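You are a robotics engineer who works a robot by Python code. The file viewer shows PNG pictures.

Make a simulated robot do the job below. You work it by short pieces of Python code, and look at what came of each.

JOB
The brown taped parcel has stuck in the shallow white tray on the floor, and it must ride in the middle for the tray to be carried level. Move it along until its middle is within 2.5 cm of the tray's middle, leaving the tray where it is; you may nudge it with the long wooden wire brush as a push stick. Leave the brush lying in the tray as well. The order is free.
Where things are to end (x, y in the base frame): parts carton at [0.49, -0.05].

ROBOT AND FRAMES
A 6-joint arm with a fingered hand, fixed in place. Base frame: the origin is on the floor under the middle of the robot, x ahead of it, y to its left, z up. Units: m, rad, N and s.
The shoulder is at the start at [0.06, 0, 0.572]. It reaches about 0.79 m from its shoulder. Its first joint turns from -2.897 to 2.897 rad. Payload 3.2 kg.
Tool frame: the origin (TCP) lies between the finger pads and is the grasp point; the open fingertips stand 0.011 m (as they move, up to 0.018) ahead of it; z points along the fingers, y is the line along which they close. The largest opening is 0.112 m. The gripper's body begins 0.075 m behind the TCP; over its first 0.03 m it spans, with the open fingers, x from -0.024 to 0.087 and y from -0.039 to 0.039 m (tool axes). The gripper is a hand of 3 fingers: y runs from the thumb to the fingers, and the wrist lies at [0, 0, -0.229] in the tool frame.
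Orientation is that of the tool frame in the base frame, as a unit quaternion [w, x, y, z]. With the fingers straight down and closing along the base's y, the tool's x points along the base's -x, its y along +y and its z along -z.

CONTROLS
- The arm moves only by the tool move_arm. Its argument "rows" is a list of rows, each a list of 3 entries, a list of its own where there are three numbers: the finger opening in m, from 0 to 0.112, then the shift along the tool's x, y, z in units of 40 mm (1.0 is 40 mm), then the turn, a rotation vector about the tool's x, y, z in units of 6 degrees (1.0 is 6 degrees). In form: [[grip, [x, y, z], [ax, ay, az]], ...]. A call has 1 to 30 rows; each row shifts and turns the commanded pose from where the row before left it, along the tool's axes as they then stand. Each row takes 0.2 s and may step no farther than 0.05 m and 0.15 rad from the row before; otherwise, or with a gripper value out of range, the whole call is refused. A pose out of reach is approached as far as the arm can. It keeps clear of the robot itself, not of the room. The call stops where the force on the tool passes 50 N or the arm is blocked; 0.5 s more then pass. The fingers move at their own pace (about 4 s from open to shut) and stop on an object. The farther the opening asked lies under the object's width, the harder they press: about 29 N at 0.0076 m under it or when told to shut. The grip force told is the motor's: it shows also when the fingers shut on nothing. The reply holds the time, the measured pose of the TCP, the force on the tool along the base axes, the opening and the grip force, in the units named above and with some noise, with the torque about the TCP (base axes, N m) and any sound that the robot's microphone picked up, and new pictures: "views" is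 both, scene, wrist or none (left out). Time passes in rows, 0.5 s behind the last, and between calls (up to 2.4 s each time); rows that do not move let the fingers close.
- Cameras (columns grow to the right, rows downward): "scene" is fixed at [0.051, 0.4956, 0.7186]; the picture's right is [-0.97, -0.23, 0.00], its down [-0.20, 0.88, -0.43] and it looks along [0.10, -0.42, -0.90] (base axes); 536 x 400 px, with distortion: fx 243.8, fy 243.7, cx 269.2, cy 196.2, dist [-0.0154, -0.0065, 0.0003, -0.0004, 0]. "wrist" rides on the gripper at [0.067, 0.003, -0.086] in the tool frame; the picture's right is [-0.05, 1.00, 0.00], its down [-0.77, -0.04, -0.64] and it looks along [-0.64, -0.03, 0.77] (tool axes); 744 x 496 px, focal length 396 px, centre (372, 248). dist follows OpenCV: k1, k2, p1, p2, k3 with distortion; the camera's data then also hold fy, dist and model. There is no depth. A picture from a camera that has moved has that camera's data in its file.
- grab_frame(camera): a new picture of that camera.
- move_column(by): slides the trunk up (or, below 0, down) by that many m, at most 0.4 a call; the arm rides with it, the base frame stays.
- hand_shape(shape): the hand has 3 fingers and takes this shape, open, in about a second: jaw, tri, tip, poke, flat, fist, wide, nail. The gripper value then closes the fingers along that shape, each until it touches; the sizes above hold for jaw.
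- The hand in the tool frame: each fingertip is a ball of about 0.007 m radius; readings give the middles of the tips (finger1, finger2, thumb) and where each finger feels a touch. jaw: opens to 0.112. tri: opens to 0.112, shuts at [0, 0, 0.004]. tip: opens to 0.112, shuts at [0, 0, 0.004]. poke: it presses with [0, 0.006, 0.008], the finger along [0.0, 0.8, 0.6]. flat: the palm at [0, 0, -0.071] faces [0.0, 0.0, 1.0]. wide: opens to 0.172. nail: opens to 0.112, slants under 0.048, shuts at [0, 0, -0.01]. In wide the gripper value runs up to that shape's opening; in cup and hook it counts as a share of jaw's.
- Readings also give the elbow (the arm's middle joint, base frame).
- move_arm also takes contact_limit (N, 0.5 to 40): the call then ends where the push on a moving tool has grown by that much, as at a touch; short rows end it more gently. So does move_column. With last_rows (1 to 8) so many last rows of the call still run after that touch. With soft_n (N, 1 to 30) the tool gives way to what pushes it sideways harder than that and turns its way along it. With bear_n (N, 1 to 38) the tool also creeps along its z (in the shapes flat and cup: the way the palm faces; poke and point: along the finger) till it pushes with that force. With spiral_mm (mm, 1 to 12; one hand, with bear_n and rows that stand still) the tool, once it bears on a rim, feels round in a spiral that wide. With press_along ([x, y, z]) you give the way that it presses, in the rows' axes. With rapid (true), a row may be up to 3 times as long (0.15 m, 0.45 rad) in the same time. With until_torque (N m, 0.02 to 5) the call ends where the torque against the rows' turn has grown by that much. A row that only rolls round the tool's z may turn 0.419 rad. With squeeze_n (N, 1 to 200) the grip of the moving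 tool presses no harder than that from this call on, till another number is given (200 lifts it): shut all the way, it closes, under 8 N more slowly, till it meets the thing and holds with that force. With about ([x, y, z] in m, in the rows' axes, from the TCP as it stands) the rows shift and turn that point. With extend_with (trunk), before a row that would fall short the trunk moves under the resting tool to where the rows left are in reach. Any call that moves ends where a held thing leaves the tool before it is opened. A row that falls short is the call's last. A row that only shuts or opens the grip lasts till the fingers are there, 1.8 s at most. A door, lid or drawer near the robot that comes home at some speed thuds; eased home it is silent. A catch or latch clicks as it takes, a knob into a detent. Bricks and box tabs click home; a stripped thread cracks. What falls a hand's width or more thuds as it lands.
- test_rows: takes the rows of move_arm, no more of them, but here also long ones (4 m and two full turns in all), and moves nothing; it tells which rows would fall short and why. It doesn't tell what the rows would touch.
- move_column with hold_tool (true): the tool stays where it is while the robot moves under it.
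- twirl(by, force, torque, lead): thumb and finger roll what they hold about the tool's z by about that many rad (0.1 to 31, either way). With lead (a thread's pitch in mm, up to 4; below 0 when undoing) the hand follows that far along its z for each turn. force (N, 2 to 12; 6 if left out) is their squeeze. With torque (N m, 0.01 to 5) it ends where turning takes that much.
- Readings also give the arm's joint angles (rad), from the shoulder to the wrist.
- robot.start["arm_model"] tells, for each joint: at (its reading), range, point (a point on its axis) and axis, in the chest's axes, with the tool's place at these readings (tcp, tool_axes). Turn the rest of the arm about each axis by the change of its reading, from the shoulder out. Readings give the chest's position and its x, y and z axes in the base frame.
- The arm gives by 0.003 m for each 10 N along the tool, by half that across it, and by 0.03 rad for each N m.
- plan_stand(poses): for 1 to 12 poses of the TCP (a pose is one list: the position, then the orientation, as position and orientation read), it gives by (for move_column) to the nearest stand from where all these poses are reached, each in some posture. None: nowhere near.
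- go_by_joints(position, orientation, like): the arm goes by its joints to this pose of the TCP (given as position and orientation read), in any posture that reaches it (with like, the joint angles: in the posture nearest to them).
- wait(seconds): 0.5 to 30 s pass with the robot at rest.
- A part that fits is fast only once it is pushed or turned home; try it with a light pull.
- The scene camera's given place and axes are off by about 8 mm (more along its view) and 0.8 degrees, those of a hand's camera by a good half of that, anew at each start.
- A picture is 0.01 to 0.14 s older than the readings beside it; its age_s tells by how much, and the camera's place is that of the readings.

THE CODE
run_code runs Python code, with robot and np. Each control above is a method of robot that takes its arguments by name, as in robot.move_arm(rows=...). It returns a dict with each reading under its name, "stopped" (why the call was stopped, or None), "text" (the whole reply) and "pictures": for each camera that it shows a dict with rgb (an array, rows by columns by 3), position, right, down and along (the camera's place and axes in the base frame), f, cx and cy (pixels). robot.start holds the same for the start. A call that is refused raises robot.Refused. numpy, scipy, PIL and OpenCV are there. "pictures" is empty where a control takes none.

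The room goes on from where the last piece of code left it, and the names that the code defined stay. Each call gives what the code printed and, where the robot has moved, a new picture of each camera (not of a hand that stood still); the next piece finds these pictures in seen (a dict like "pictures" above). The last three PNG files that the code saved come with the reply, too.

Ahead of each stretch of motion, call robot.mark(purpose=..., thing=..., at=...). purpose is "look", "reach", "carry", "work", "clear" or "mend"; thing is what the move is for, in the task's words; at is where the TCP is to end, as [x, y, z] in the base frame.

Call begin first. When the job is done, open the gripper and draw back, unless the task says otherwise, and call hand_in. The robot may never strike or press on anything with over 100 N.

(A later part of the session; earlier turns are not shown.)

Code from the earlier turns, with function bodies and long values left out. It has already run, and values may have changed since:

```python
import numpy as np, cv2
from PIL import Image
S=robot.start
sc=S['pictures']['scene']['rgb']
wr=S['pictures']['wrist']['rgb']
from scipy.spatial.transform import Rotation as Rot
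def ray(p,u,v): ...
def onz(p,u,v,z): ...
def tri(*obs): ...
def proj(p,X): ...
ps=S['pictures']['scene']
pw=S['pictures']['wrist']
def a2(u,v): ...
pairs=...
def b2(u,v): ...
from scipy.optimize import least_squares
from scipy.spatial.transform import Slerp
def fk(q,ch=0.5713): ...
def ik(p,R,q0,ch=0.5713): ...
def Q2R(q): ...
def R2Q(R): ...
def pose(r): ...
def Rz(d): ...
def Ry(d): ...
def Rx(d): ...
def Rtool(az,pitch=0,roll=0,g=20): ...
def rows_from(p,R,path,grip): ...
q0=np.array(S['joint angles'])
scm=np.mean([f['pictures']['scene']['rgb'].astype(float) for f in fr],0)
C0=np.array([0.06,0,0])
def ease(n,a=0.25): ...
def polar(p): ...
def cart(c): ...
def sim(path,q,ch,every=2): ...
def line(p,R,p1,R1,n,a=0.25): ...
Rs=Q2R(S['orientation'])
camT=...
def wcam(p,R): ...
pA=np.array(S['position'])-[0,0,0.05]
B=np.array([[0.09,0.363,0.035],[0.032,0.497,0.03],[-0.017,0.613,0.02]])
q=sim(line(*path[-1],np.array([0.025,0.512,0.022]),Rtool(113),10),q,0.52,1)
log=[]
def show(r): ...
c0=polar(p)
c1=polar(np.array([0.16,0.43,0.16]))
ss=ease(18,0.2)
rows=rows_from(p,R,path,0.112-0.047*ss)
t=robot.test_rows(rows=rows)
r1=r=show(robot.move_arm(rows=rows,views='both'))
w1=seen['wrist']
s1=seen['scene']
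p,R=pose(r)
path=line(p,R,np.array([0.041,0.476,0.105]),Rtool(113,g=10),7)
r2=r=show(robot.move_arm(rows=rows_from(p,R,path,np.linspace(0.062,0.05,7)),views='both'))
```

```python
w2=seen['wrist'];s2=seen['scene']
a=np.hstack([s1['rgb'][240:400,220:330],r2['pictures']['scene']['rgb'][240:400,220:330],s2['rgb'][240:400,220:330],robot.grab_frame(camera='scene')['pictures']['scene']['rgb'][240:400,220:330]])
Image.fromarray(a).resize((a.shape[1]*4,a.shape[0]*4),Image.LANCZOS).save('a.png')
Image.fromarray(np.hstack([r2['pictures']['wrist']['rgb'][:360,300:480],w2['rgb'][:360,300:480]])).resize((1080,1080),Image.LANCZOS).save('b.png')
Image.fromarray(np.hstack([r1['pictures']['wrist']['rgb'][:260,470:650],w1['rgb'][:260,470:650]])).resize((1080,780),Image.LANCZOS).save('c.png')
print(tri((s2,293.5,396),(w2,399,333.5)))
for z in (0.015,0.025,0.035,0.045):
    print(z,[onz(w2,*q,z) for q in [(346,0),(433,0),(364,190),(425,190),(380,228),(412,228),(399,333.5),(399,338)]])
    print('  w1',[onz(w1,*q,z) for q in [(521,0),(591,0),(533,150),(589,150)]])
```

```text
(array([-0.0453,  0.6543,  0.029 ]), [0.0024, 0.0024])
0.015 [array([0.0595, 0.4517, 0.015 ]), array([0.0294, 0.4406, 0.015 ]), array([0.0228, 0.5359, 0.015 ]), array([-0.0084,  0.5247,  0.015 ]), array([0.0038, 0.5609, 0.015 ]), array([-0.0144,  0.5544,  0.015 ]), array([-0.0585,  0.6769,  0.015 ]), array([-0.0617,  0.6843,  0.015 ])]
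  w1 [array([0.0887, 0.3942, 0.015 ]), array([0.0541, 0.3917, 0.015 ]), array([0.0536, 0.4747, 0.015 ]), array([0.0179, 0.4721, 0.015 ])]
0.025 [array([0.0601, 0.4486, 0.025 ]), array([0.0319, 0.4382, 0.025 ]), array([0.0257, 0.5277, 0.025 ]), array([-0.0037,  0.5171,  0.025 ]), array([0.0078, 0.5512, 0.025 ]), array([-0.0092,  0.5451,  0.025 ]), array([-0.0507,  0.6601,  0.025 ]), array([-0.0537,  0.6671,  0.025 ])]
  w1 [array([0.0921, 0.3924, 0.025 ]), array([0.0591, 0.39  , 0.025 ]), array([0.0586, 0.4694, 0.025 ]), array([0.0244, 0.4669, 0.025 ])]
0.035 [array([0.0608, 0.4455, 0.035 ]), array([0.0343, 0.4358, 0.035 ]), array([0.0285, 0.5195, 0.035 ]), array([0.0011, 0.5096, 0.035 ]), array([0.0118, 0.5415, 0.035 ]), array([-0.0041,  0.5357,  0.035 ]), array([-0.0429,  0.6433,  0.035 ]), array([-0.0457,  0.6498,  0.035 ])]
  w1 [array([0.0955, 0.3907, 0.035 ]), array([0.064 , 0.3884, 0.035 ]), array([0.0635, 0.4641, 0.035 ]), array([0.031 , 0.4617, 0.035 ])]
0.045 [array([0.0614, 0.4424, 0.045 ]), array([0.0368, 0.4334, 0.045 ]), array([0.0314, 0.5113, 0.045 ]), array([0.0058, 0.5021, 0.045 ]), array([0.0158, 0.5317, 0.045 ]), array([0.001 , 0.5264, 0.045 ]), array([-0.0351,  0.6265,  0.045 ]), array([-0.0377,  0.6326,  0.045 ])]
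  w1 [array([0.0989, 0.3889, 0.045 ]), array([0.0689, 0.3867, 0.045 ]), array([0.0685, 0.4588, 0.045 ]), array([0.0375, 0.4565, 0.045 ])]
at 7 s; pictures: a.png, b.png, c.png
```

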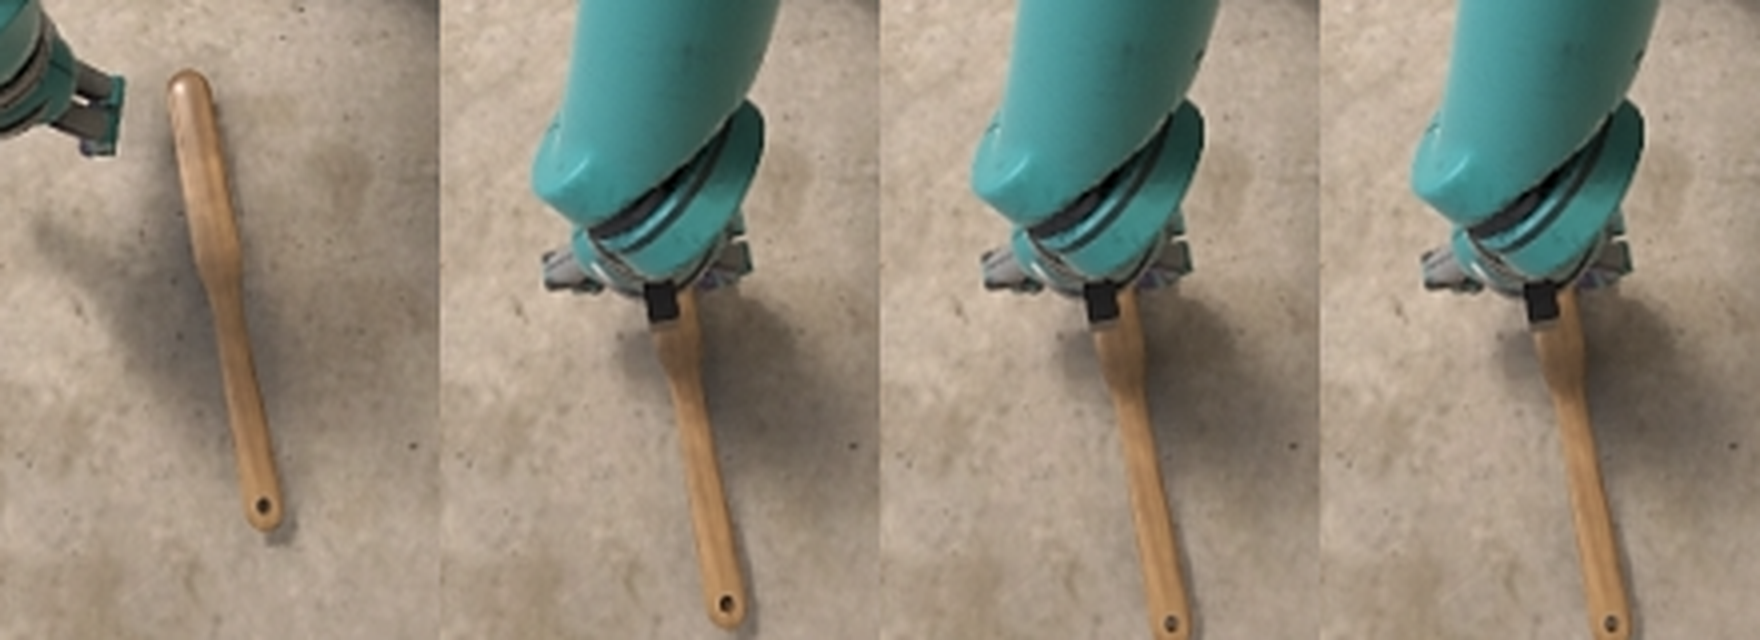

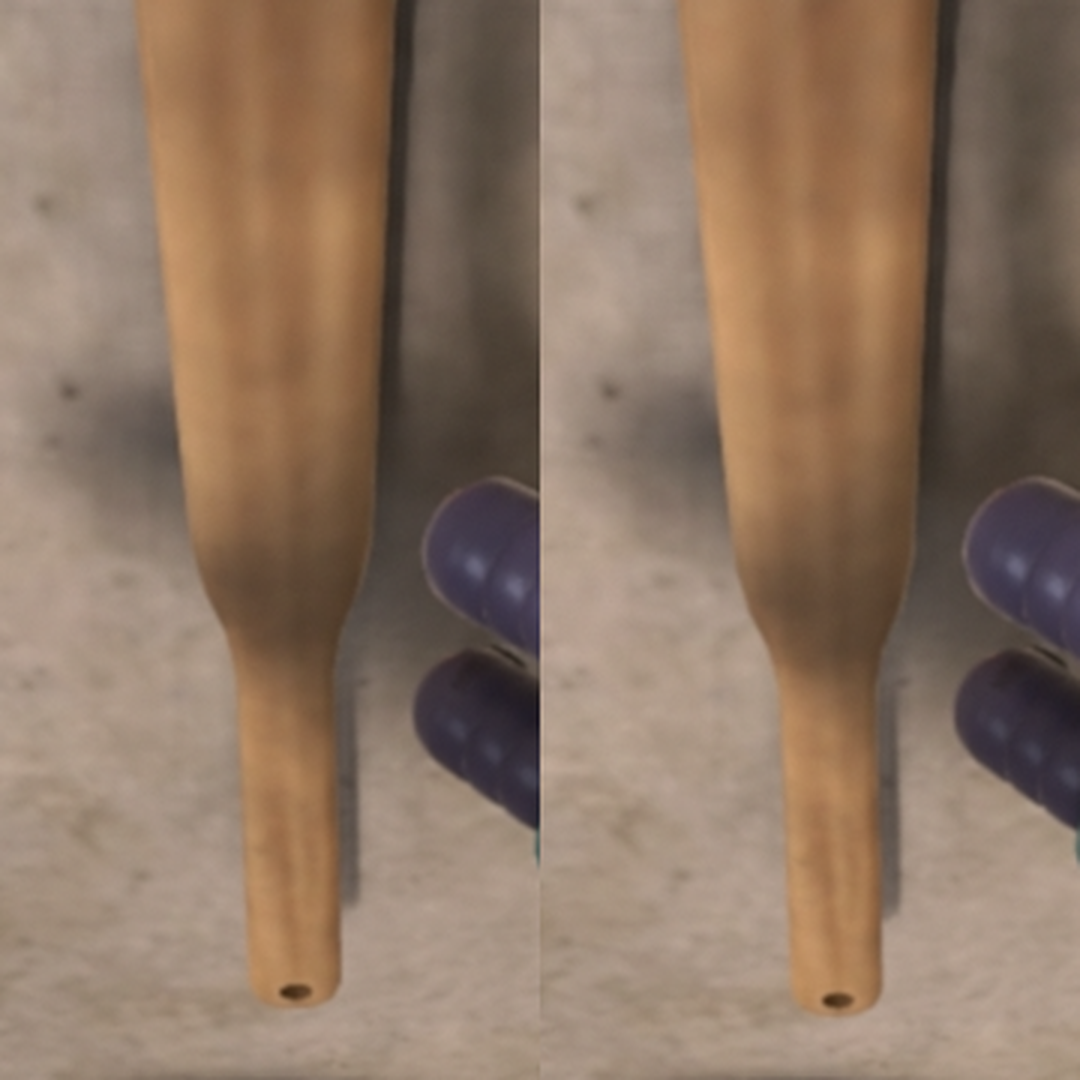

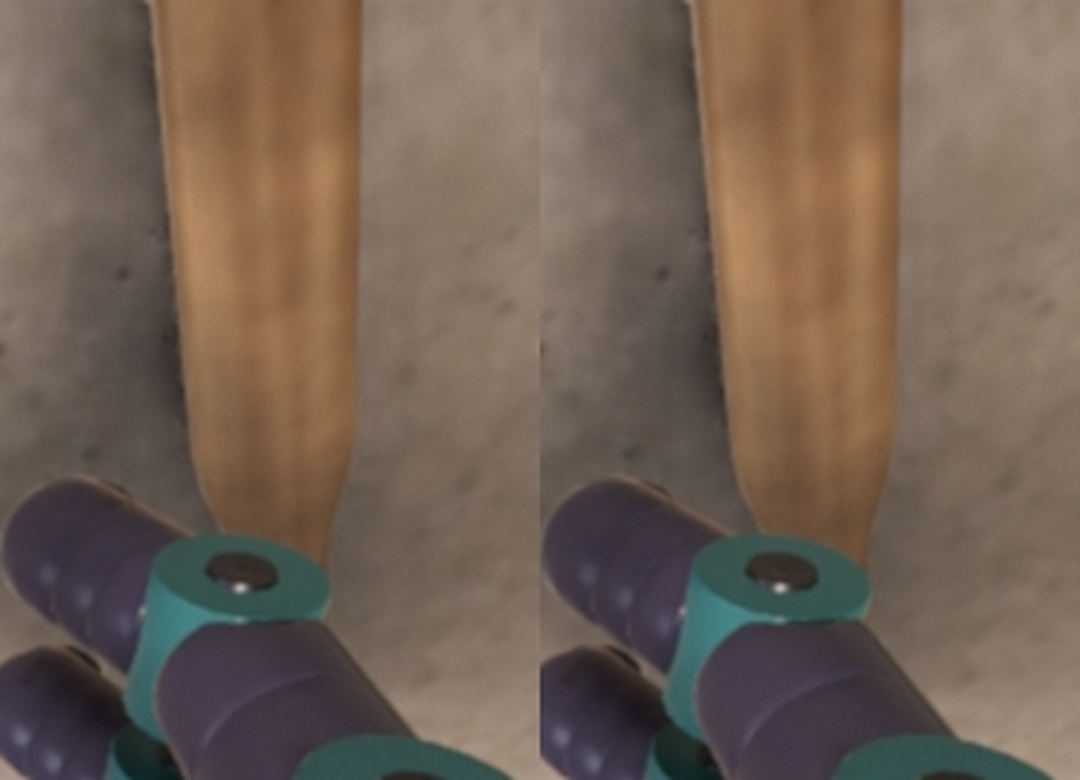

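```python
def rect(p,x0,x1,y0,y1,z,res,img=None):
    xs=np.arange(x0,x1,res);ys=np.arange(y0,y1,res)
    X,Y=np.meshgrid(xs,ys)
    P=np.stack([X.ravel(),Y.ravel(),np.full(X.size,z)],1)
    uv=proj(p,P); uv[(P-p['position'])@p['along']<0.01]=-10
    uv=uv.reshape(*X.shape,2).astype(np.float32)
    im=p['rgb'] if img is None else img
    return cv2.remap(im,uv[...,0],uv[...,1],cv2.INTER_CUBIC),uv
def hp(im,a,b):
    g=np.log(cv2.cvtColor(im,cv2.COLOR_RGB2GRAY).astype(np.float32)+10)
    return cv2.GaussianBlur(g,(0,0),a)-cv2.GaussianBlur(g,(0,0),b)
def mask(shape,polys):
    m=np.full(shape[:2],255,np.uint8)
    for q in polys: cv2.fillPoly(m,[np.array(q,np.int32)],0)
    return m
fing=[[(45,496),(45,290),(150,195),(285,185),(285,260),(200,360),(245,496)],[(455,496),(490,340),(425,250),(435,150),(600,150),(670,270),(630,496)],[(0,470),(744,470),(744,496),(0,496)]]
m0=mask(wr.shape,[[(60,496),(60,300),(110,190),(190,190),(245,496)],[(455,496),(530,300),(530,150),(640,150),(670,270),(630,496)],fing[2],[(0,0),(615,0),(600,70),(425,315),(0,205)],[(0,325),(100,380),(100,496),(0,496)]])
m1=mask(wr.shape,fing+[[(505,0),(605,0),(605,200),(505,200)],[(425,360),(690,360),(690,496),(425,496)]])
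m2=mask(wr.shape,fing+[[(335,0),(450,0),(430,345),(370,345)],[(245,355),(520,355),(520,496),(245,496)],[(0,420),(744,420),(744,496),(0,496)]])
ms=mask(sc.shape,[[(105,125),(125,0),(536,0),(536,60),(430,170),(380,230),(240,205),(170,195),(105,145)],[(30,0),(180,0),(180,55),(45,58)],[(257,252),(277,252),(299,380),(278,380)]])
psm=dict(ps,rgb=scm.round().astype(np.uint8))
def match(pa,ma,pb,mb,box,res,h=14,s=12,a=1.5,b=6):
    A,ua=rect(pa,*box,0,res);Bm,ub=rect(pb,*box,0,res)
    MA=rect(pa,*box,0,res,ma)[0]>250;MB=rect(pb,*box,0,res,mb)[0]>250
    ha,hb=hp(A,a,b),hp(Bm,a,b);out=[]
    for y in range(h+s,A.shape[0]-h-s-1,h):
        for x in range(h+s,A.shape[1]-h-s-1,h):
            if not(MA[y-h-4:y+h+5,x-h-4:x+h+5].all() and MB[y-h-4:y+h+5,x-h-4:x+h+5].all()): continue
            c=cv2.matchTemplate(hb[y-h-s:y+h+s+1,x-h-s:x+h+s+1],ha[y-h:y+h+1,x-h:x+h+1],cv2.TM_CCOEFF_NORMED)
            j,i=np.unravel_index(c.argmax(),c.shape)
            if c.max()<0.7 or i in(0,2*s) or j in (0,2*s): continue
            dx=0.5*(c[j,i-1]-c[j,i+1])/(c[j,i-1]-2*c[j,i]+c[j,i+1]);dy=0.5*(c[j-1,i]-c[j+1,i])/(c[j-1,i]-2*c[j,i]+c[j+1,i])
            Pa=np.array([box[0]+x*res,box[2]+y*res,0]);Pb=Pa+np.array([i-s+dx,j-s+dy,0])*res
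            out.append((proj(pa,Pa)[0],proj(pb,Pb)[0],Pb-Pa))
    return out
M0=match(pw,m0,psm,ms,(0.4,1.2,-0.4,0.7),0.0025)
M1=match(w1,m1,psm,ms,(-0.3,0.7,0.3,0.85),0.002)
M2=match(w2,m2,psm,ms,(-0.4,0.4,0.3,0.85),0.002)
M12=match(w1,m1,w2,m2,(-0.4,0.5,0.3,0.9),0.0012)
for M in (M0,M1,M2,M12): print(len(M),np.median([m[2] for m in M],0),np.std([m[2] for m in M],0))
def corr(p,x):
    A=np.stack([p['right'],p['down'],p['along']],1)
    A2=A@Rot.from_rotvec(x[3:6]).as_matrix()
    return dict(p,position=p['position']+A@x[:3],right=A2[:,0],down=A2[:,1],along=A2[:,2])
def rays(p,uv):
    uv=np.array(uv,float)
    if 'dist' in p:
        K=np.array([[p['f'],0,p['cx']],[0,p['fy'],p['cy']],[0,0,1]])
        n=cv2.undistortPoints(uv[:,None],K,np.array(p['dist'],float))[:,0]
    else: n=(uv-[p['cx'],p['cy']])/p['f']
    return n[:,:1]*p['right']+n[:,1:]*p['down']+p['along']
def onzs(p,uv,z):
    d=rays(p,uv);return p['position']+d*((z-p['position'][2])/d[:,2])[:,None]
def res(x):
    s=corr(ps,x[6:12]);o=[]
    W=[corr(corr(w,x[:6]),x[12+6*i:18+6*i]) for i,w in enumerate((pw,w1,w2))]
    for w,M in zip(W,(M0,M1,M2)):
        o.append(((proj(s,onzs(w,[m[0] for m in M],0))-[m[1] for m in M])/0.4).ravel())
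    o.append(((proj(W[2],onzs(W[1],[m[0] for m in M12],0))-[m[1] for m in M12])/0.8).ravel())
    for k,(a,b) in list(pairs.items())[:6]:
        X,_=tri((s,*a),(W[0],*b));o.append((proj(s,X)[0]-a)/0.4)
    o+= [x[:3]/0.004,x[3:6]/0.008,x[6:9]/0.009,x[9:12]/0.014]
    for i in range(3): o+=[x[12+6*i:15+6*i]/0.0007,x[15+6*i:18+6*i]/0.002]
    return np.concatenate(o)
sol=least_squares(res,np.zeros(30),loss='soft_l1',x_scale=0.01)
xw,xs=sol.x[:6],sol.x[6:12];print(xw,xs,sol.x[12:],np.median(abs(sol.fun)))
print('sd',np.sqrt(np.diag(np.linalg.inv(sol.jac.T@sol.jac)))[:12])
cw=lambda p:corr(p,xw);cs=lambda p:corr(p,xs)
for k,(s,w) in pairs.items(): print(k,*tri((cs(ps),*s),(cw(pw),*w)))
print('hole',tri((cs(s2),220+(1171-880+.5)/4-.5,240+623.5/4-.5),(cw(w2),398.7,332.8)))
print('shoulder',tri((cs(ps),*b2(452,455)),(cw(w1),561,152)))
# fingertips overlay
im=w2['rgb'].copy();p,R=pose(r2)
for t in r2['fingertips']:
    X=p+R@np.array(t)
    for c,col in ((w2,(255,0,0)),(cw(w2),(0,255,0))):
        u=proj(c,X)[0];cv2.circle(im,tuple(int(round(v)) for v in u),int(396*0.007/((X-c['position'])@c['along'])),col,1)
Image.fromarray(im[120:320,180:560]).resize((1140,600),Image.LANCZOS).save('a.png')
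```

```text
21 [ 0.0272 -0.0049  0.    ] [0.0017 0.0041 0.    ]
14 [0.0054 0.0129 0.    ] [0.0025 0.0031 0.    ]
numpy/_core/fromnumeric.py:3860: RuntimeWarning: Mean of empty slice.
  return _methods._mean(a, axis=axis, dtype=dtype,
numpy/_core/_methods.py:144: RuntimeWarning: invalid value encountered in scalar divide
  ret = ret.dtype.type(ret / rcount)
numpy/_core/_methods.py:222: RuntimeWarning: Degrees of freedom <= 0 for slice
  ret = _var(a, axis=axis, dtype=dtype, out=out, ddof=ddof,
numpy/_core/_methods.py:180: RuntimeWarning: invalid value encountered in divide
  arrmean = um.true_divide(arrmean, div, out=arrmean,
numpy/_core/_methods.py:214: RuntimeWarning: invalid value encountered in scalar divide
  ret = ret.dtype.type(ret / rcount)
0 nan nan
10 [-0.0062  0.0016  0.    ] [0.0004 0.0004 0.    ]
Traceback (most recent call last):
  File "code8", line 66, in <module>
    sol=least_squares(res,np.zeros(30),loss='soft_l1',x_scale=0.01)
  File "code8", line 59, in res
    o.append(((proj(s,onzs(w,[m[0] for m in M],0))-[m[1] for m in M])/0.4).ravel())
                      ~~~~^^^^^^^^^^^^^^^^^^^^^^^
  File "code8", line 54, in onzs
    d=rays(p,uv);return p['position']+d*((z-p['position'][2])/d[:,2])[:,None]
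  File "code8", line 51, in rays
    else: n=(uv-[p['cx'],p['cy']])/p['f']
             ~~^~~~~~~~~~~~~~~~~~
ValueError: operands could not be broadcast together with shapes (0,) (2,)
at 7 s; pictures: none, as the robot has not moved
```

```python
def match(pa,ma,pb,mb,box,res,h=14,s=12,a=1.5,b=6,th=0.65,step=None):
    A,ua=rect(pa,*box,0,res);Bm,ub=rect(pb,*box,0,res)
    MA=rect(pa,*box,0,res,ma)[0]>250;MB=rect(pb,*box,0,res,mb)[0]>250
    def hpm(im,M):
        g=np.log(cv2.cvtColor(im,cv2.COLOR_RGB2GRAY).astype(np.float32)+10);M=M.astype(np.float32)
        f=lambda s_:cv2.GaussianBlur(g*M,(0,0),s_)/(cv2.GaussianBlur(M,(0,0),s_)+1e-6)
        return (f(a)-f(b))*M
    ha,hb=hpm(A,MA),hpm(Bm,MB);out=[]
    for y in range(h+s,A.shape[0]-h-s-1,step or h):
        for x in range(h+s,A.shape[1]-h-s-1,step or h):
            if not(MA[y-h:y+h+1,x-h:x+h+1].all() and MB[y-h:y+h+1,x-h:x+h+1].all()): continue
            c=cv2.matchTemplate(hb[y-h-s:y+h+s+1,x-h-s:x+h+s+1],ha[y-h:y+h+1,x-h:x+h+1],cv2.TM_CCOEFF_NORMED)
            j,i=np.unravel_index(c.argmax(),c.shape)
            if c.max()<th or i in(0,2*s) or j in (0,2*s): continue
            dx=0.5*(c[j,i-1]-c[j,i+1])/(c[j,i-1]-2*c[j,i]+c[j,i+1]);dy=0.5*(c[j-1,i]-c[j+1,i])/(c[j-1,i]-2*c[j,i]+c[j+1,i])
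            Pa=np.array([box[0]+x*res,box[2]+y*res,0]);Pb=Pa+np.array([i-s+dx,j-s+dy,0])*res
            out.append((proj(pa,Pa)[0],proj(pb,Pb)[0],Pb-Pa))
    return out
x=np.zeros(30)
def res(x):
    s=corr(ps,x[6:12]);o=[]
    W=[corr(corr(w,x[:6]),x[12+6*i:18+6*i]) for i,w in enumerate((pw,w1,w2))]
    for w,M in zip(W,(M0,M1,M2)):
        if M: o.append(((proj(s,onzs(w,[m[0] for m in M],0))-[m[1] for m in M])/0.3).ravel())
    if M12: o.append(((proj(W[2],onzs(W[1],[m[0] for m in M12],0))-[m[1] for m in M12])/0.6).ravel())
    for k,(a,b) in list(pairs.items())[:6]:
        X,_=tri((s,*a),(W[0],*b));o.append((proj(s,X)[0]-a)/0.4)
    o+= [x[:3]/0.004,x[3:6]/0.008,x[6:9]/0.009,x[9:12]/0.014]
    for i in range(3): o+=[x[12+6*i:15+6*i]/0.0007,x[15+6*i:18+6*i]/0.002]
    return np.concatenate(o)
for it,sr in enumerate((20,6,5)):
    s=corr(psm,x[6:12]);W=[corr(corr(w,x[:6]),x[12+6*i:18+6*i]) for i,w in enumerate((pw,w1,w2))]
    M0=match(W[0],m0,s,ms,(0.4,1.2,-0.4,0.7),0.0025,s=sr)
    M1=match(W[1],m1,s,ms,(-0.3,0.7,0.25,0.85),0.002,s=sr,h=12)
    M2=match(W[2],m2,s,ms,(-0.4,0.4,0.25,0.85),0.002,s=sr,h=12)
    M12=match(W[1],m1,W[2],m2,(-0.4,0.5,0.3,0.9),0.0012,s=sr)
    for M in (M0,M1,M2,M12):
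        if M: print(len(M),np.median([m[2] for m in M],0),np.std([m[2] for m in M],0))
    sol=least_squares(res,x,loss='soft_l1',x_scale=0.01);x=sol.x
    print(x[:6],x[6:12],np.median(abs(sol.fun)))
xw,xs=sol.x[:6],sol.x[6:12];print(sol.x[12:])
print('sd',np.sqrt(np.diag(np.linalg.inv(sol.jac.T@sol.jac)))[:12])
cw=lambda p:corr(p,xw);cs=lambda p:corr(p,xs)
for k,(s,w) in pairs.items(): print(k,*tri((cs(ps),*s),(cw(pw),*w)))
print('hole',tri((cs(s2),220+(1171-880+.5)/4-.5,240+623.5/4-.5),(cw(w2),398.7,332.8)))
print('shoulder',tri((cs(ps),*b2(452,455)),(cw(w1),561,152)))
im=w2['rgb'].copy();p,R=pose(r2)
for t in r2['fingertips']:
    X=p+R@np.array(t)
    for c,col in ((w2,(255,0,0)),(cw(w2),(0,255,0))):
        u=proj(c,X)[0];cv2.circle(im,tuple(int(round(v)) for v in u),int(396*0.007/((X-c['position'])@c['along'])),col,1)
Image.fromarray(im[120:320,180:560]).resize((1140,600),Image.LANCZOS).save('a.png')
```

```text
73 [ 0.0296 -0.0061  0.    ] [0.005  0.0051 0.    ]
52 [0.0058 0.0117 0.    ] [0.0053 0.0048 0.    ]
7 [0.0091 0.0107 0.    ] [0.0016 0.0011 0.    ]
18 [-0.0062  0.0015  0.    ] [0.0006 0.0007 0.    ]
[ 0.0015  0.0069 -0.007   0.0022 -0.0015 -0.0006] [-0.0037 -0.0031  0.0011  0.0013  0.0103 -0.0109] 0.23052122974538256
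85 [0. 0. 0.] [0.0001 0.0002 0.    ]
57 [-0.0001  0.      0.    ] [0.0002 0.0003 0.    ]
10 [-0.0001  0.0001  0.    ] [0.0006 0.0001 0.    ]
27 [-0.  0.  0.] [0.0002 0.0003 0.    ]
[ 0.0021  0.005  -0.0067  0.0017 -0.0017 -0.0018] [-0.0027 -0.003   0.0051  0.002   0.0092 -0.0118] 0.11735215655534148
94 [-0. -0.  0.] [0.0001 0.0002 0.    ]
55 [ 0. -0.  0.] [0.0002 0.0004 0.    ]
10 [-0.0002  0.      0.    ] [0.0002 0.0002 0.    ]
26 [-0. -0.  0.] [0.0001 0.0002 0.    ]
[ 0.0021  0.0049 -0.0068  0.002  -0.0018 -0.0017] [-0.0028 -0.0029  0.0055  0.0021  0.0094 -0.0115] 0.11819805452432774
[-0.0001  0.      0.      0.0002 -0.0007  0.0007  0.0004  0.0006 -0.
 -0.0002  0.0014 -0.0003 -0.0003 -0.0005 -0.0001  0.0001 -0.0007 -0.0004]
sd [0.0019 0.0024 0.0007 0.0016 0.0047 0.0047 0.0029 0.0016 0.0052 0.0024
 0.0034 0.0058]
top -y+x [ 0.5739 -0.0781  0.0665] [0.0007, 0.0007]
top -y-x [ 0.475  -0.0382  0.0638] [0.0003, 0.0003]
top +y-x [0.5369 0.1189 0.0675] [0.0, 0.0]
top +y+x [0.6348 0.0789 0.0711] [0.0004, 0.0004]
bot -y-x [ 0.4746 -0.0369  0.006 ] [0.0007, 0.0007]
bot +y-x [0.5362 0.1197 0.0128] [0.0001, 0.0001]
rim +y+x [0.6928 0.0731 0.0631] [0.0009, 0.0009]
rim +y-x [0.4481 0.1808 0.0617] [0.0019, 0.0019]
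hole (array([-0.0442,  0.6428,  0.0408]), [0.0002, 0.0002])
shoulder (array([0.0375, 0.4697, 0.0292]), [0.0, 0.0])
at 7 s; pictures: a.png
```

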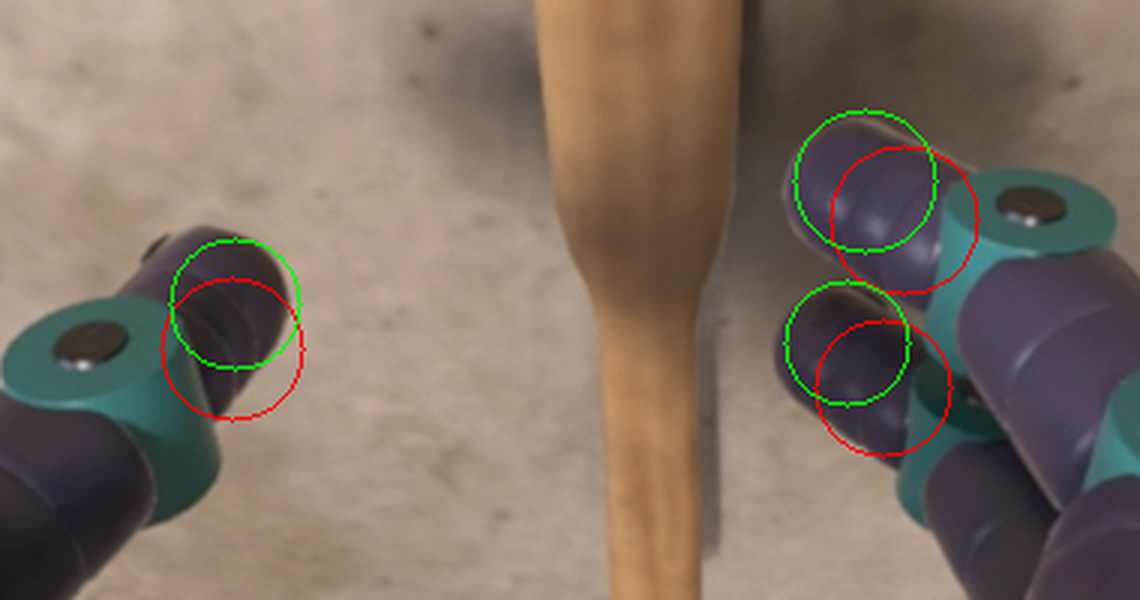

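```python
from scipy.ndimage import map_coordinates, gaussian_filter1d
def strip(p,O,az,z,s0,s1,hw=0.03,res=0.0005,img=None):
    d=np.array([np.cos(np.radians(az)),np.sin(np.radians(az)),0]);n=np.array([-d[1],d[0],0])
    ss=np.arange(s0,s1,res);tt=np.arange(-hw,hw+1e-9,res)
    P=np.array([O[0],O[1],z])+ss[:,None,None]*d+tt[None,:,None]*n
    uv=proj(p,P.reshape(-1,3)).reshape(len(ss),len(tt),2).astype(np.float32)
    return cv2.remap(p['rgb'] if img is None else img,uv[...,0],uv[...,1],cv2.INTER_CUBIC),ss,tt
def prof(im,tt):
    f=im.astype(float)+1;sat=(f[...,0]-f[...,2])/(f[...,0]+f[...,2])
    sat=gaussian_filter1d(sat,3,axis=0);out=[]
    for row in sat:
        bg=np.median(np.r_[row[:12],row[-12:]]);fg=np.percentile(row,88)
        i=np.where(row>(bg+fg)/2)[0]
        out.append((tt[i[0]],tt[i[-1]]) if len(i) and fg-bg>0.06 else (np.nan,np.nan))
    return np.array(out)
s2m=dict(s2,rgb=np.mean([robot.grab_frame(camera='scene')['pictures']['scene']['rgb'].astype(float) for _ in range(8)],0).round().astype(np.uint8))
H0=onz(cs(ps),*b2(530,884),0.04);H2=np.array([-0.0442,0.6428,0.0408])
T0=onz(cs(ps),*b2(398,120),0.032);print(H0,T0,np.degrees(np.arctan2(*(H0-T0)[1::-1])),np.linalg.norm(H0-T0),H2-H0)
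az=113.5
ims=[strip(cs(psm),H0,az,0.033,-0.28,0.03),strip(cs(s2m),H2,az,0.033,-0.28,0.03)]
ims+=[strip(cw(w2),H2,az,z,-0.28,0.03) for z in (0.025,0.03,0.035,0.04)]
ims+=[strip(cw(w1),H0,az,z,-0.28,0.03) for z in (0.03,0.035,0.04)]
Image.fromarray(np.hstack([i[0] for i in ims])).resize((121*9*3//2,930),Image.LANCZOS).save('a.png')
P=[prof(i[0],i[2]) for i in ims];ss=ims[0][1]
for k in range(120,610,12):
    print('%.3f'%ss[k],' | '.join('%5.1f %4.1f'%(1000*p_[k].mean(),1000*(p_[k,1]-p_[k,0])) for p_ in P))
```

```text
[-0.017   0.5919  0.04  ] [0.0858 0.3559 0.032 ] 113.54584439347664 0.2575718728770938 [-0.0272  0.0509  0.0008]
-0.220   5.0 19.0 | -21.2 17.5 |  -7.2 20.5 |  -2.2 29.5 |  -1.7 29.5 |  -1.7 28.5 |  -8.2 19.5 |  -7.5 23.0 |  -6.2 27.5
-0.214   5.3 19.5 |   nan  nan |  -1.2 31.5 |  -1.5 30.0 |  -1.5 29.0 |  -1.7 28.5 |  -2.5 31.0 |  -3.7 30.5 |  -5.2 29.5
-0.208   1.3 26.5 |   nan  nan |  -1.2 31.5 |  -1.2 30.5 |  -1.5 29.0 |  -1.5 28.0 |  -2.2 30.5 |  -3.5 30.0 |  -5.2 29.5
-0.202   2.8 23.5 |   nan  nan |  -1.0 31.0 |  -1.2 30.5 |  -1.2 29.5 |  -1.5 28.0 |  -2.0 31.0 |  -3.5 30.0 |  -5.2 29.5
-0.196   1.5 27.0 |   nan  nan |  -1.0 31.0 |  -1.2 30.5 |  -1.2 29.5 |  -1.2 28.5 |  -2.0 31.0 |  -3.5 30.0 |  -5.2 29.5
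-0.190   2.3 26.5 |   nan  nan |  -1.0 31.0 |  -1.2 30.5 |  -1.2 29.5 |  -1.2 28.5 |  -2.0 31.0 |  -3.5 30.0 |  -5.2 29.5
-0.184   1.5 27.0 |   nan  nan |  -0.7 31.5 |  -1.0 31.0 |  -1.2 29.5 |  -1.2 28.5 |  -2.0 31.0 |  -3.5 30.0 |  -5.0 29.0
-0.178   1.5 26.0 |   nan  nan |  -0.7 31.5 |  -0.7 30.5 |  -1.0 29.0 |  -1.2 28.5 |  -2.0 31.0 |  -3.5 30.0 |  -5.0 29.0
-0.172   1.5 27.0 |   7.8 16.5 |  -0.7 31.5 |  -0.7 30.5 |  -0.7 29.5 |  -1.2 28.5 |  -2.0 31.0 |  -3.5 30.0 |  -4.7 29.5
-0.166   1.3 26.5 |   6.8 16.5 |  -0.7 31.5 |  -0.7 30.5 |  -1.2 29.5 |  -1.2 28.5 |  -2.0 31.0 |  -3.2 30.5 |  -4.7 29.5
-0.160   1.5 28.0 |  -1.0 31.0 |  -0.7 31.5 |  -1.0 31.0 |  -1.0 30.0 |  -1.2 28.5 |  -1.5 31.0 |  -3.2 30.5 |  -4.7 29.5
-0.154   1.5 27.0 |   7.0 15.0 |  -0.5 32.0 |  -0.7 30.5 |  -1.0 29.0 |  -1.5 28.0 |  -1.5 31.0 |  -3.0 30.0 |  -4.7 29.5
-0.148   1.8 28.5 |   1.3 26.5 |  -0.7 31.5 |  -1.0 30.0 |  -1.2 29.5 |  -1.2 28.5 |  -1.5 31.0 |  -3.0 30.0 |  -4.5 29.0
-0.142   2.0 29.0 |   1.0 29.0 |  -1.0 31.0 |  -1.0 30.0 |  -1.2 29.5 |  -1.2 28.5 |  -1.5 31.0 |  -3.0 30.0 |  -4.2 28.5
-0.136   1.8 29.5 |   1.0 29.0 |  -1.0 31.0 |  -1.0 30.0 |  -1.0 29.0 |  -1.2 26.5 |  -1.0 30.0 |  -2.5 28.0 |  -3.7 26.5
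-0.130   0.8 28.5 |   0.5 28.0 |  -0.7 30.5 |  -1.0 29.0 |  -1.0 26.0 |  -1.2 23.5 |  -0.7 28.5 |  -2.2 26.5 |  -3.7 23.5
-0.124   0.3 26.5 |   0.0 26.0 |  -0.7 29.5 |  -0.7 26.5 |  -1.0 23.0 |  -1.0 20.0 |  -0.5 26.0 |  -1.7 23.5 |  -0.7 15.5
-0.118   0.5 23.0 |  -0.5 22.0 |  -0.7 26.5 |  -0.7 23.5 |  -1.0 20.0 |  -1.0 18.0 |   1.3 20.5 |   2.3 12.5 |   6.5 47.0
-0.112   0.5 21.0 |  -0.5 20.0 |  -0.7 23.5 |  -0.7 20.5 |  -1.0 18.0 |  -1.2 17.5 |   5.0 11.0 |   7.3 45.5 |   8.3 43.5
-0.106   0.8 19.5 |  -0.2 19.5 |  -0.7 20.5 |  -0.7 18.5 |  -1.0 18.0 |  -1.0 18.0 |   9.0 42.0 |  11.0 38.0 |  18.0 24.0
-0.100   0.5 19.0 |  -0.5 19.0 |  -0.5 19.0 |  -0.7 18.5 |  -1.0 18.0 |  -1.0 18.0 |  19.5 21.0 |  19.3 21.5 |  18.3 23.5
-0.094   0.5 18.0 |  -0.2 18.5 |  -0.5 19.0 |  -0.7 18.5 |  -0.7 18.5 |  -0.7 17.5 |  20.0 20.0 |  19.0 22.0 |  17.3 25.5
-0.088   0.5 19.0 |  -0.2 19.5 |  -0.5 19.0 |  -0.7 18.5 |  -0.5 18.0 |  -0.5 18.0 |  19.5 21.0 |  18.0 24.0 |  18.5 23.0
-0.082   0.8 19.5 |   0.0 19.0 |  -0.5 19.0 |  -0.5 19.0 |  -0.5 19.0 |  -0.5 18.0 |  19.3 21.5 |  19.8 20.5 |  19.8 20.5
-0.076   0.8 19.5 |   0.3 19.5 |  -0.2 19.5 |  -0.2 19.5 |  -0.5 19.0 |  -0.7 18.5 |  20.8 18.5 |  21.0 18.0 |  21.0 18.0
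-0.070   1.3 18.5 |   0.5 19.0 |   0.0 20.0 |  -0.2 19.5 |  -0.5 19.0 |  -0.2 18.5 |   nan  nan |  22.3 15.5 |  22.5 15.0
-0.064   0.8 19.5 |   0.0 20.0 |   0.0 20.0 |  -0.2 19.5 |  -0.2 19.5 |  -0.2 19.5 |   nan  nan |   nan  nan |   nan  nan
-0.058   1.3 19.5 |   0.8 19.5 |   0.0 20.0 |   0.0 20.0 |  -0.2 19.5 |  -0.2 19.5 |   nan  nan |   nan  nan |   nan  nan
-0.052   1.0 21.0 |   0.0 21.0 |   0.3 20.5 |   0.0 20.0 |   0.0 20.0 |  -0.2 19.5 |   nan  nan |   nan  nan |   nan  nan
-0.046   0.8 21.5 |   0.5 21.0 |   0.3 20.5 |   0.0 21.0 |  -0.2 20.5 |  -0.2 20.5 |   nan  nan |   nan  nan |   2.0 56.0
-0.040   1.0 22.0 |   0.3 22.5 |   0.3 21.5 |   0.0 21.0 |   0.0 21.0 |  -0.2 20.5 |   2.5 55.0 | -13.0 24.0 | -15.0 20.0
-0.034   0.8 22.5 |   0.5 22.0 |   0.3 21.5 |   0.3 21.5 |   0.0 21.0 |  -0.2 20.5 | -11.7 24.5 | -13.7 20.5 |   3.5 52.0
-0.028   1.0 22.0 |   0.3 22.5 |   0.5 22.0 |   0.3 21.5 |   0.0 21.0 |  -0.2 20.5 | -12.7 20.5 |  25.0 10.0 |  24.8 10.5
-0.022   1.0 22.0 |   0.3 22.5 |   0.3 22.5 |   0.3 21.5 |   0.0 21.0 |   0.0 21.0 |  26.3  7.5 |  25.8  8.5 |   nan  nan
-0.016   1.0 23.0 |   0.5 23.0 |   0.3 22.5 |   0.0 22.0 |   0.0 22.0 |  -0.2 21.5 |   nan  nan |   nan  nan |   nan  nan
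-0.010   1.3 23.5 |   0.8 23.5 |   0.3 22.5 |   0.3 22.5 |   0.0 22.0 |   0.0 22.0 |   nan  nan |   nan  nan |  -5.5 24.0
-0.004   1.0 24.0 |   0.5 24.0 |   0.5 23.0 |   0.3 22.5 |   0.0 22.0 |   0.0 22.0 |   nan  nan | -10.2 36.5 |  -8.7 42.5
0.002   1.0 23.0 |   0.5 24.0 |   0.5 23.0 |   0.3 22.5 |   0.0 23.0 |   0.0 20.0 | -10.0 40.0 |  -8.0 44.0 |  -5.7 48.5
0.008   1.0 20.0 |   0.8 21.5 |   0.3 23.5 |   0.3 23.5 |   0.0 22.0 |  -0.2 15.5 |  -7.5 45.0 |  -5.2 49.5 |  -0.5 47.0
0.014   1.5 12.0 |   nan  nan |   0.5 24.0 |   0.3 23.5 |   0.0 19.0 |   nan  nan |  -4.5 51.0 |   0.5 46.0 |   nan  nan
0.020   nan  nan |   nan  nan |   0.5 24.0 |   0.5 21.0 |  -0.5 13.0 |   nan  nan |   1.8 46.5 |   nan  nan |   nan  nan
at 7 s; pictures: a.png
```

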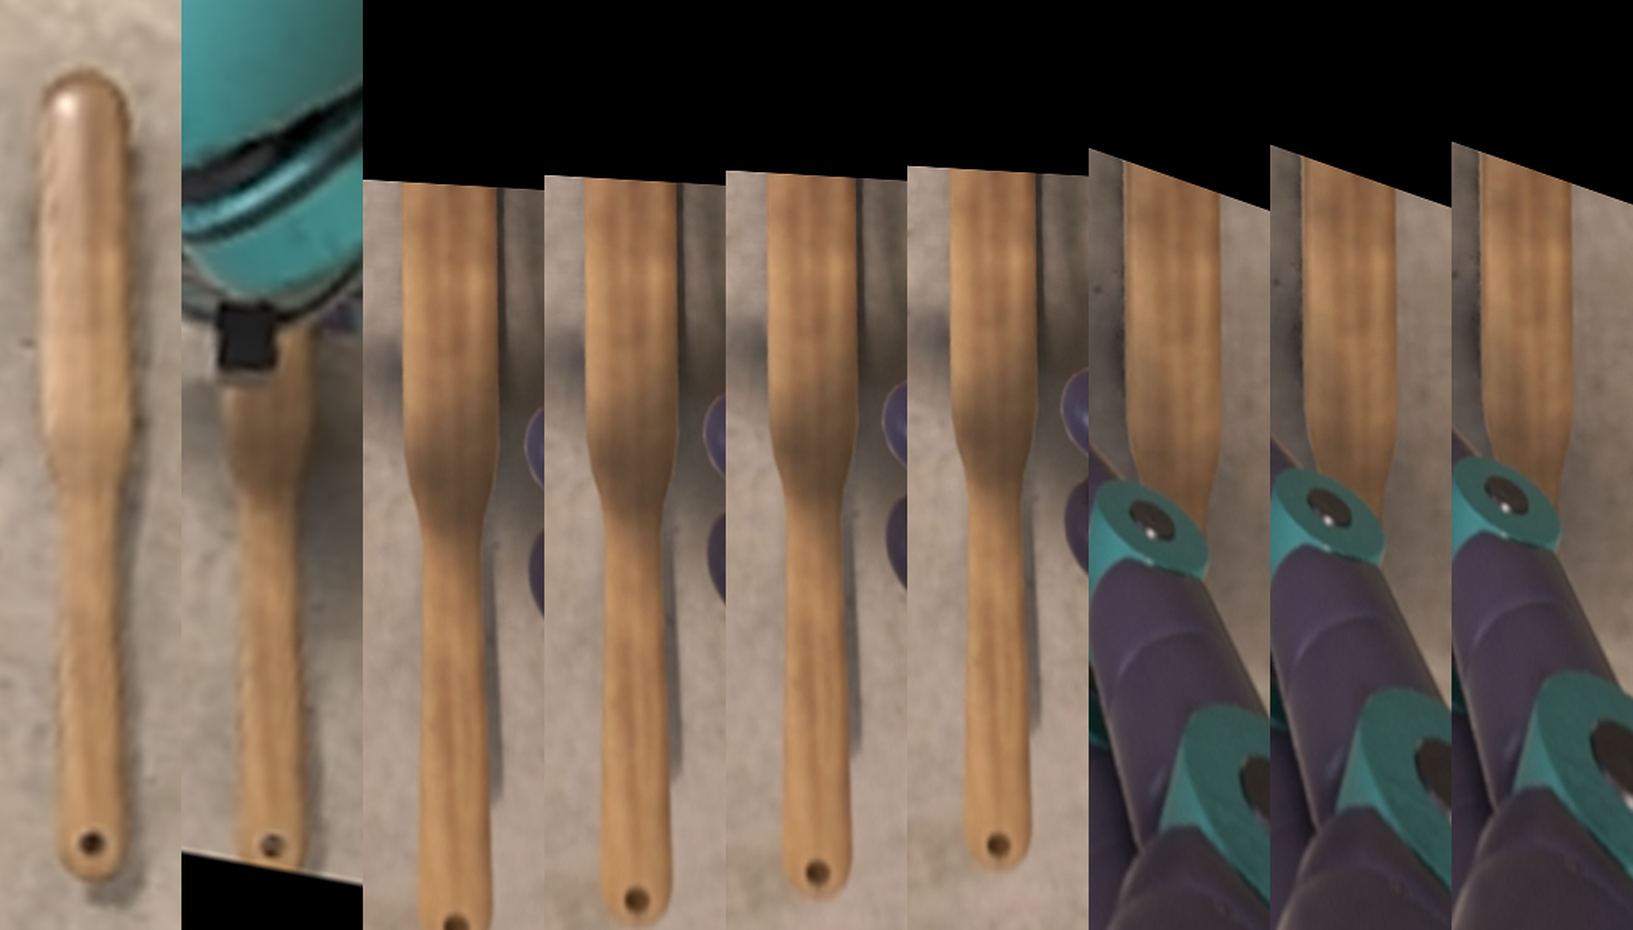

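```python
az=113.3;db=Rz(az)[:,0];nb=Rz(az)[:,1]
G=np.array([-0.0045,0.5531,0.0315])
Rg=Rtool(az,g=20)
pg=G-Rg@np.array([0,-0.0005,0.0037])
print(pg,ik(pg,Rg,r['joint angles'],0.5208))
def bez(p,R,ctrl,R1,n,a=0.25):
    sl=Slerp([0,1],Rot.from_matrix([R,R1]));out=[]
    for s in ease(n,a):
        P=np.array([p]+list(ctrl))
        while len(P)>1: P=P[:-1]*(1-s)+P[1:]*s
        out.append((P[0],sl(min(s,1)).as_matrix()))
    return out
p,R=pose(r)
path=bez(p,R,[pg+[0,0,0.05]-0.025*db,pg],Rg,9)
rows=rows_from(p,R,path,0.042)
t=robot.test_rows(rows=rows);print(t['text'])
if 'every row is in reach' in t['text']:
    robot.mark(purpose='reach',thing='wire brush',at=[float(v) for v in pg])
    r3=r=show(robot.move_arm(rows=rows,views='none'))
```

```text
[-0.0045  0.5517  0.035 ] (array([-1.6405,  1.8018,  0.    ,  0.6012,  0.1553,  0.4892, -2.269 ]), np.float64(1.510186227877955e-12))
every row is in reach
fingertips at the last pose, as now bent (base frame): [[-0.03, 0.532, 0.029], [-0.037, 0.549, 0.036], [0.025, 0.565, 0.033]]
clock: 9.0
position: [-0.0054, 0.5501, 0.0354]
orientation: [-0.095, 0.824, -0.54, -0.145]
force: [-0.1, 0.3, 0.1]
ft_torque: [0.0, 0.02, 0.01]
width: 0.0415
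finger_force: 0.0
shape: jaw
fingertips: [[0.0099, 0.0268, 0.0042], [-0.0106, 0.0275, 0.0039], [-0.0004, -0.0292, 0.0035]]
joint angles: [-1.641, 1.798, 0.0, 0.614, 0.159, 0.482, -2.271]
elbow: [0.0412, 0.2782, 0.4259]
joints allow a turn about the tool's z of: [5.236, -0.698]
trunk travel left (down, up): [-0.005, 0.585]
chest position: [0.0001, 0.0009, 0.5212]
chest axes: [[1.0, 0.0, 0.0001], [0.0, 1.0, -0.0002], [-0.0001, 0.0002, 1.0]]
at 9 s; pictures: scene, wrist
```

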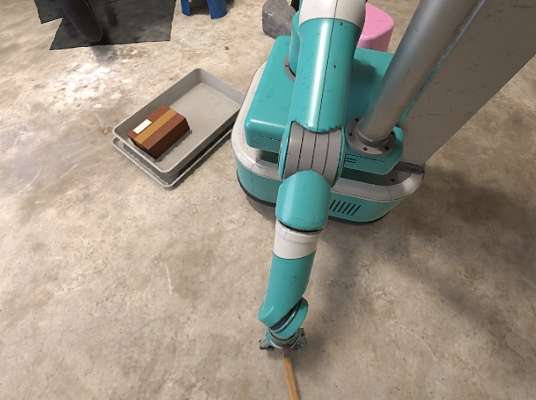

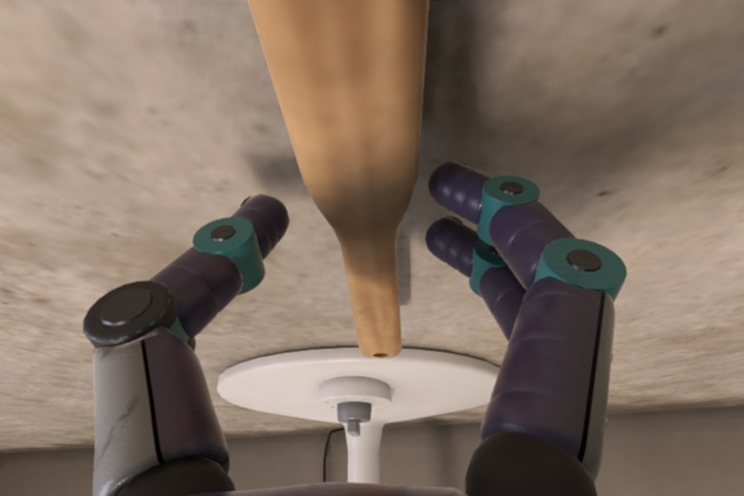

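```python
w3=seen['wrist'];s3=seen['scene']
print('hole',tri((cw(w2),398.7,332.8),(cw(w3),380.5,354.3)), tri((cs(s3),292.4,395.4),(cw(w3),380.5,354.3)))
zs=(0.028,0.032,0.036,0.04)
ims=[strip(cs(s3),H2,113.5,0.033,-0.22,0.03)]
for z in zs: ims+=[strip(cw(w2),H2,113.5,z,-0.22,0.03),strip(cw(w3),H2,113.5,z,-0.22,0.03)]
Image.fromarray(np.hstack([i[0] for i in ims])).resize((121*9*3//2,750),Image.LANCZOS).save('a.png')
P=[prof(i[0],i[2]) for i in ims[1:]];ss=ims[0][1]
for k in range(100,480,10):
    print('%.3f'%ss[k],' | '.join('%5.1f %4.1f'%(1000*p_[k].mean(),1000*(p_[k,1]-p_[k,0])) for p_ in P))
p,R=pose(r3)
for t in r3['fingertips']:
    X=p+R@np.array(t);print((X-H2)@db,(X-H2)@nb,X[2])
Image.fromarray(w3['rgb'][120:380,230:520]).resize((1160,1040),Image.LANCZOS).save('b.png')
```

```text
hole (array([-0.0378,  0.6259,  0.0509]), [0.0011, 0.0011]) (array([-0.0442,  0.6414,  0.0463]), [0.001, 0.001])
-0.170  -0.7 30.5 |   nan  nan |  -0.7 30.5 |   nan  nan |  -1.0 29.0 |   nan  nan |  -1.2 28.5 |   nan  nan
-0.165  -0.7 30.5 |   nan  nan |  -1.0 30.0 |   nan  nan |  -1.2 29.5 |  -5.2 18.5 |  -1.0 29.0 |  -0.2 25.5
-0.160  -1.0 31.0 |  -5.2 23.5 |  -0.7 30.5 |  -0.7 29.5 |  -0.7 29.5 |  -0.2 27.5 |  -1.2 28.5 |   0.0 26.0
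-0.155  -0.7 31.5 |  -1.0 31.0 |  -1.0 30.0 |  -0.7 29.5 |  -1.0 29.0 |  -0.2 27.5 |  -1.2 28.5 |   0.0 26.0
-0.150  -0.7 30.5 |  -1.0 31.0 |  -1.0 30.0 |  -0.5 29.0 |  -1.0 29.0 |  -0.2 27.5 |  -1.2 28.5 |   0.3 26.5
-0.145  -1.0 30.0 |  -1.0 31.0 |  -1.0 30.0 |  -0.2 29.5 |  -1.2 29.5 |   0.0 28.0 |  -1.2 28.5 |   0.5 26.0
-0.140  -1.0 31.0 |  -0.5 32.0 |  -1.0 30.0 |  -0.2 29.5 |  -1.2 29.5 |  -0.2 27.5 |  -1.0 28.0 |   0.3 25.5
-0.135  -0.7 30.5 |  -0.7 31.5 |  -1.0 30.0 |  -0.5 29.0 |  -1.0 28.0 |  -0.2 27.5 |  -1.0 26.0 |   0.5 26.0
-0.130  -0.7 29.5 |  -1.0 31.0 |  -1.0 28.0 |  -0.5 29.0 |  -1.0 26.0 |   0.0 28.0 |  -1.2 23.5 |   0.5 26.0
-0.125  -1.0 28.0 |  -0.7 31.5 |  -1.0 26.0 |  -0.2 29.5 |  -1.0 23.0 |   0.0 28.0 |  -1.2 20.5 |   0.5 26.0
-0.120  -1.0 26.0 |  -0.7 31.5 |  -1.0 23.0 |  -0.2 29.5 |  -1.0 20.0 |   0.0 28.0 |  -1.2 18.5 |   0.3 25.5
-0.115  -0.7 22.5 |  -0.7 31.5 |  -0.7 20.5 |  -0.5 30.0 |  -1.0 19.0 |   0.0 27.0 |  -1.2 17.5 |  -4.2 32.5
-0.110  -0.7 20.5 |  -0.7 31.5 |  -1.0 19.0 |  -0.2 28.5 |  -1.0 18.0 |  -4.7 34.5 |  -1.2 17.5 |   0.5 20.0
-0.105  -0.7 19.5 |  -1.0 30.0 |  -0.7 18.5 |  -5.2 36.5 |  -1.0 18.0 |   0.0 22.0 |  -1.0 18.0 |   0.3 17.5
-0.100  -0.7 18.5 |  -6.0 39.0 |  -0.7 18.5 |  -0.2 23.5 |  -1.0 18.0 |   0.0 19.0 |  -1.0 18.0 |   0.5 17.0
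-0.095  -0.7 18.5 |  -0.7 25.5 |  -0.7 18.5 |  -0.2 20.5 |  -1.0 18.0 |   0.0 18.0 |  -0.7 17.5 |   0.5 16.0
-0.090  -0.7 18.5 |  -0.5 22.0 |  -0.7 18.5 |  -0.2 19.5 |  -0.5 18.0 |   0.3 17.5 |  -0.7 17.5 |   0.8 16.5
-0.085  -0.5 19.0 |  -0.5 21.0 |  -0.5 18.0 |  -0.2 18.5 |  -0.5 18.0 |   0.3 17.5 |  -0.5 18.0 |   0.8 16.5
-0.080  -0.5 19.0 |  -0.5 20.0 |  -0.5 19.0 |  -0.2 18.5 |  -0.5 19.0 |   0.3 17.5 |  -0.5 18.0 |   0.8 16.5
-0.075  -0.2 19.5 |  -0.2 19.5 |  -0.5 19.0 |  -0.2 18.5 |  -0.5 19.0 |   0.3 17.5 |  -0.5 19.0 |   0.8 16.5
-0.070  -0.2 19.5 |  -0.2 19.5 |  -0.2 19.5 |   0.0 18.0 |  -0.5 19.0 |   0.3 17.5 |  -0.2 18.5 |   0.8 16.5
-0.065  -0.2 19.5 |  -0.5 19.0 |  -0.2 19.5 |  -0.2 18.5 |  -0.2 19.5 |   0.5 18.0 |  -0.5 19.0 |   0.8 17.5
-0.060   0.0 20.0 |  -0.2 19.5 |  -0.2 19.5 |   0.0 19.0 |  -0.2 19.5 |   0.5 18.0 |  -0.2 19.5 |   0.8 17.5
-0.055   0.0 20.0 |  -0.2 19.5 |   0.0 20.0 |   0.0 19.0 |   0.0 20.0 |   0.5 18.0 |  -0.2 19.5 |   1.0 18.0
-0.050   0.3 20.5 |  -0.2 20.5 |   0.0 20.0 |   0.3 19.5 |  -0.2 20.5 |   0.8 18.5 |   0.0 20.0 |   1.0 18.0
-0.045   0.0 21.0 |  -0.2 20.5 |   0.0 21.0 |   0.3 19.5 |  -0.2 20.5 |   0.5 19.0 |  -0.2 20.5 |   1.0 18.0
-0.040   0.3 21.5 |  -0.2 20.5 |   0.0 21.0 |   0.3 19.5 |   0.0 21.0 |   0.8 19.5 |  -0.2 20.5 |   1.0 19.0
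-0.035   0.3 21.5 |   0.0 21.0 |   0.0 21.0 |   0.3 20.5 |   0.0 21.0 |   0.8 19.5 |  -0.2 20.5 |   1.0 19.0
-0.030   0.3 21.5 |   0.0 21.0 |   0.3 21.5 |   0.3 20.5 |   0.0 21.0 |   0.5 20.0 |  -0.2 20.5 |   1.0 19.0
-0.025   0.3 22.5 |   0.3 21.5 |   0.3 21.5 |   0.5 21.0 |   0.0 21.0 |   0.5 20.0 |  -0.2 20.5 |   1.0 20.0
-0.020   0.3 22.5 |   0.0 22.0 |   0.3 21.5 |   0.3 21.5 |   0.0 21.0 |   0.8 20.5 |  -0.2 21.5 |   1.0 20.0
-0.015   0.3 22.5 |   0.0 22.0 |   0.0 22.0 |   0.3 21.5 |  -0.2 21.5 |   0.8 20.5 |  -0.2 21.5 |   1.0 20.0
-0.010   0.3 22.5 |   0.0 22.0 |   0.0 22.0 |   0.3 21.5 |   0.0 22.0 |   0.5 21.0 |   0.0 22.0 |   1.0 20.0
-0.005   0.3 22.5 |   0.0 23.0 |   0.3 22.5 |   0.5 22.0 |   0.0 22.0 |   0.8 21.5 |   0.0 22.0 |   1.3 20.5
0.000   0.3 22.5 |   0.0 23.0 |   0.3 22.5 |   0.5 22.0 |   0.3 22.5 |   0.8 21.5 |   0.0 21.0 |   1.3 20.5
0.005   0.3 23.5 |   0.0 23.0 |   0.0 23.0 |   0.3 22.5 |   0.0 22.0 |   0.8 21.5 |   0.0 18.0 |   1.3 21.5
0.010   0.3 23.5 |   0.3 23.5 |   0.3 22.5 |   0.5 23.0 |   0.0 20.0 |   1.0 22.0 |  -0.5 13.0 |   1.3 21.5
0.015   0.3 23.5 |   0.3 23.5 |   0.3 21.5 |   0.5 23.0 |   0.0 16.0 |   0.8 22.5 |   nan  nan |   1.3 20.5
-0.10846338401618964 0.02780072292106962 0.02807400487294953
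-0.08929994318683047 0.028575211016169846 0.0353536136378627
-0.09880253582529626 -0.028162174543140427 0.03224558966087229
at 9 s; pictures: a.png, b.png
```

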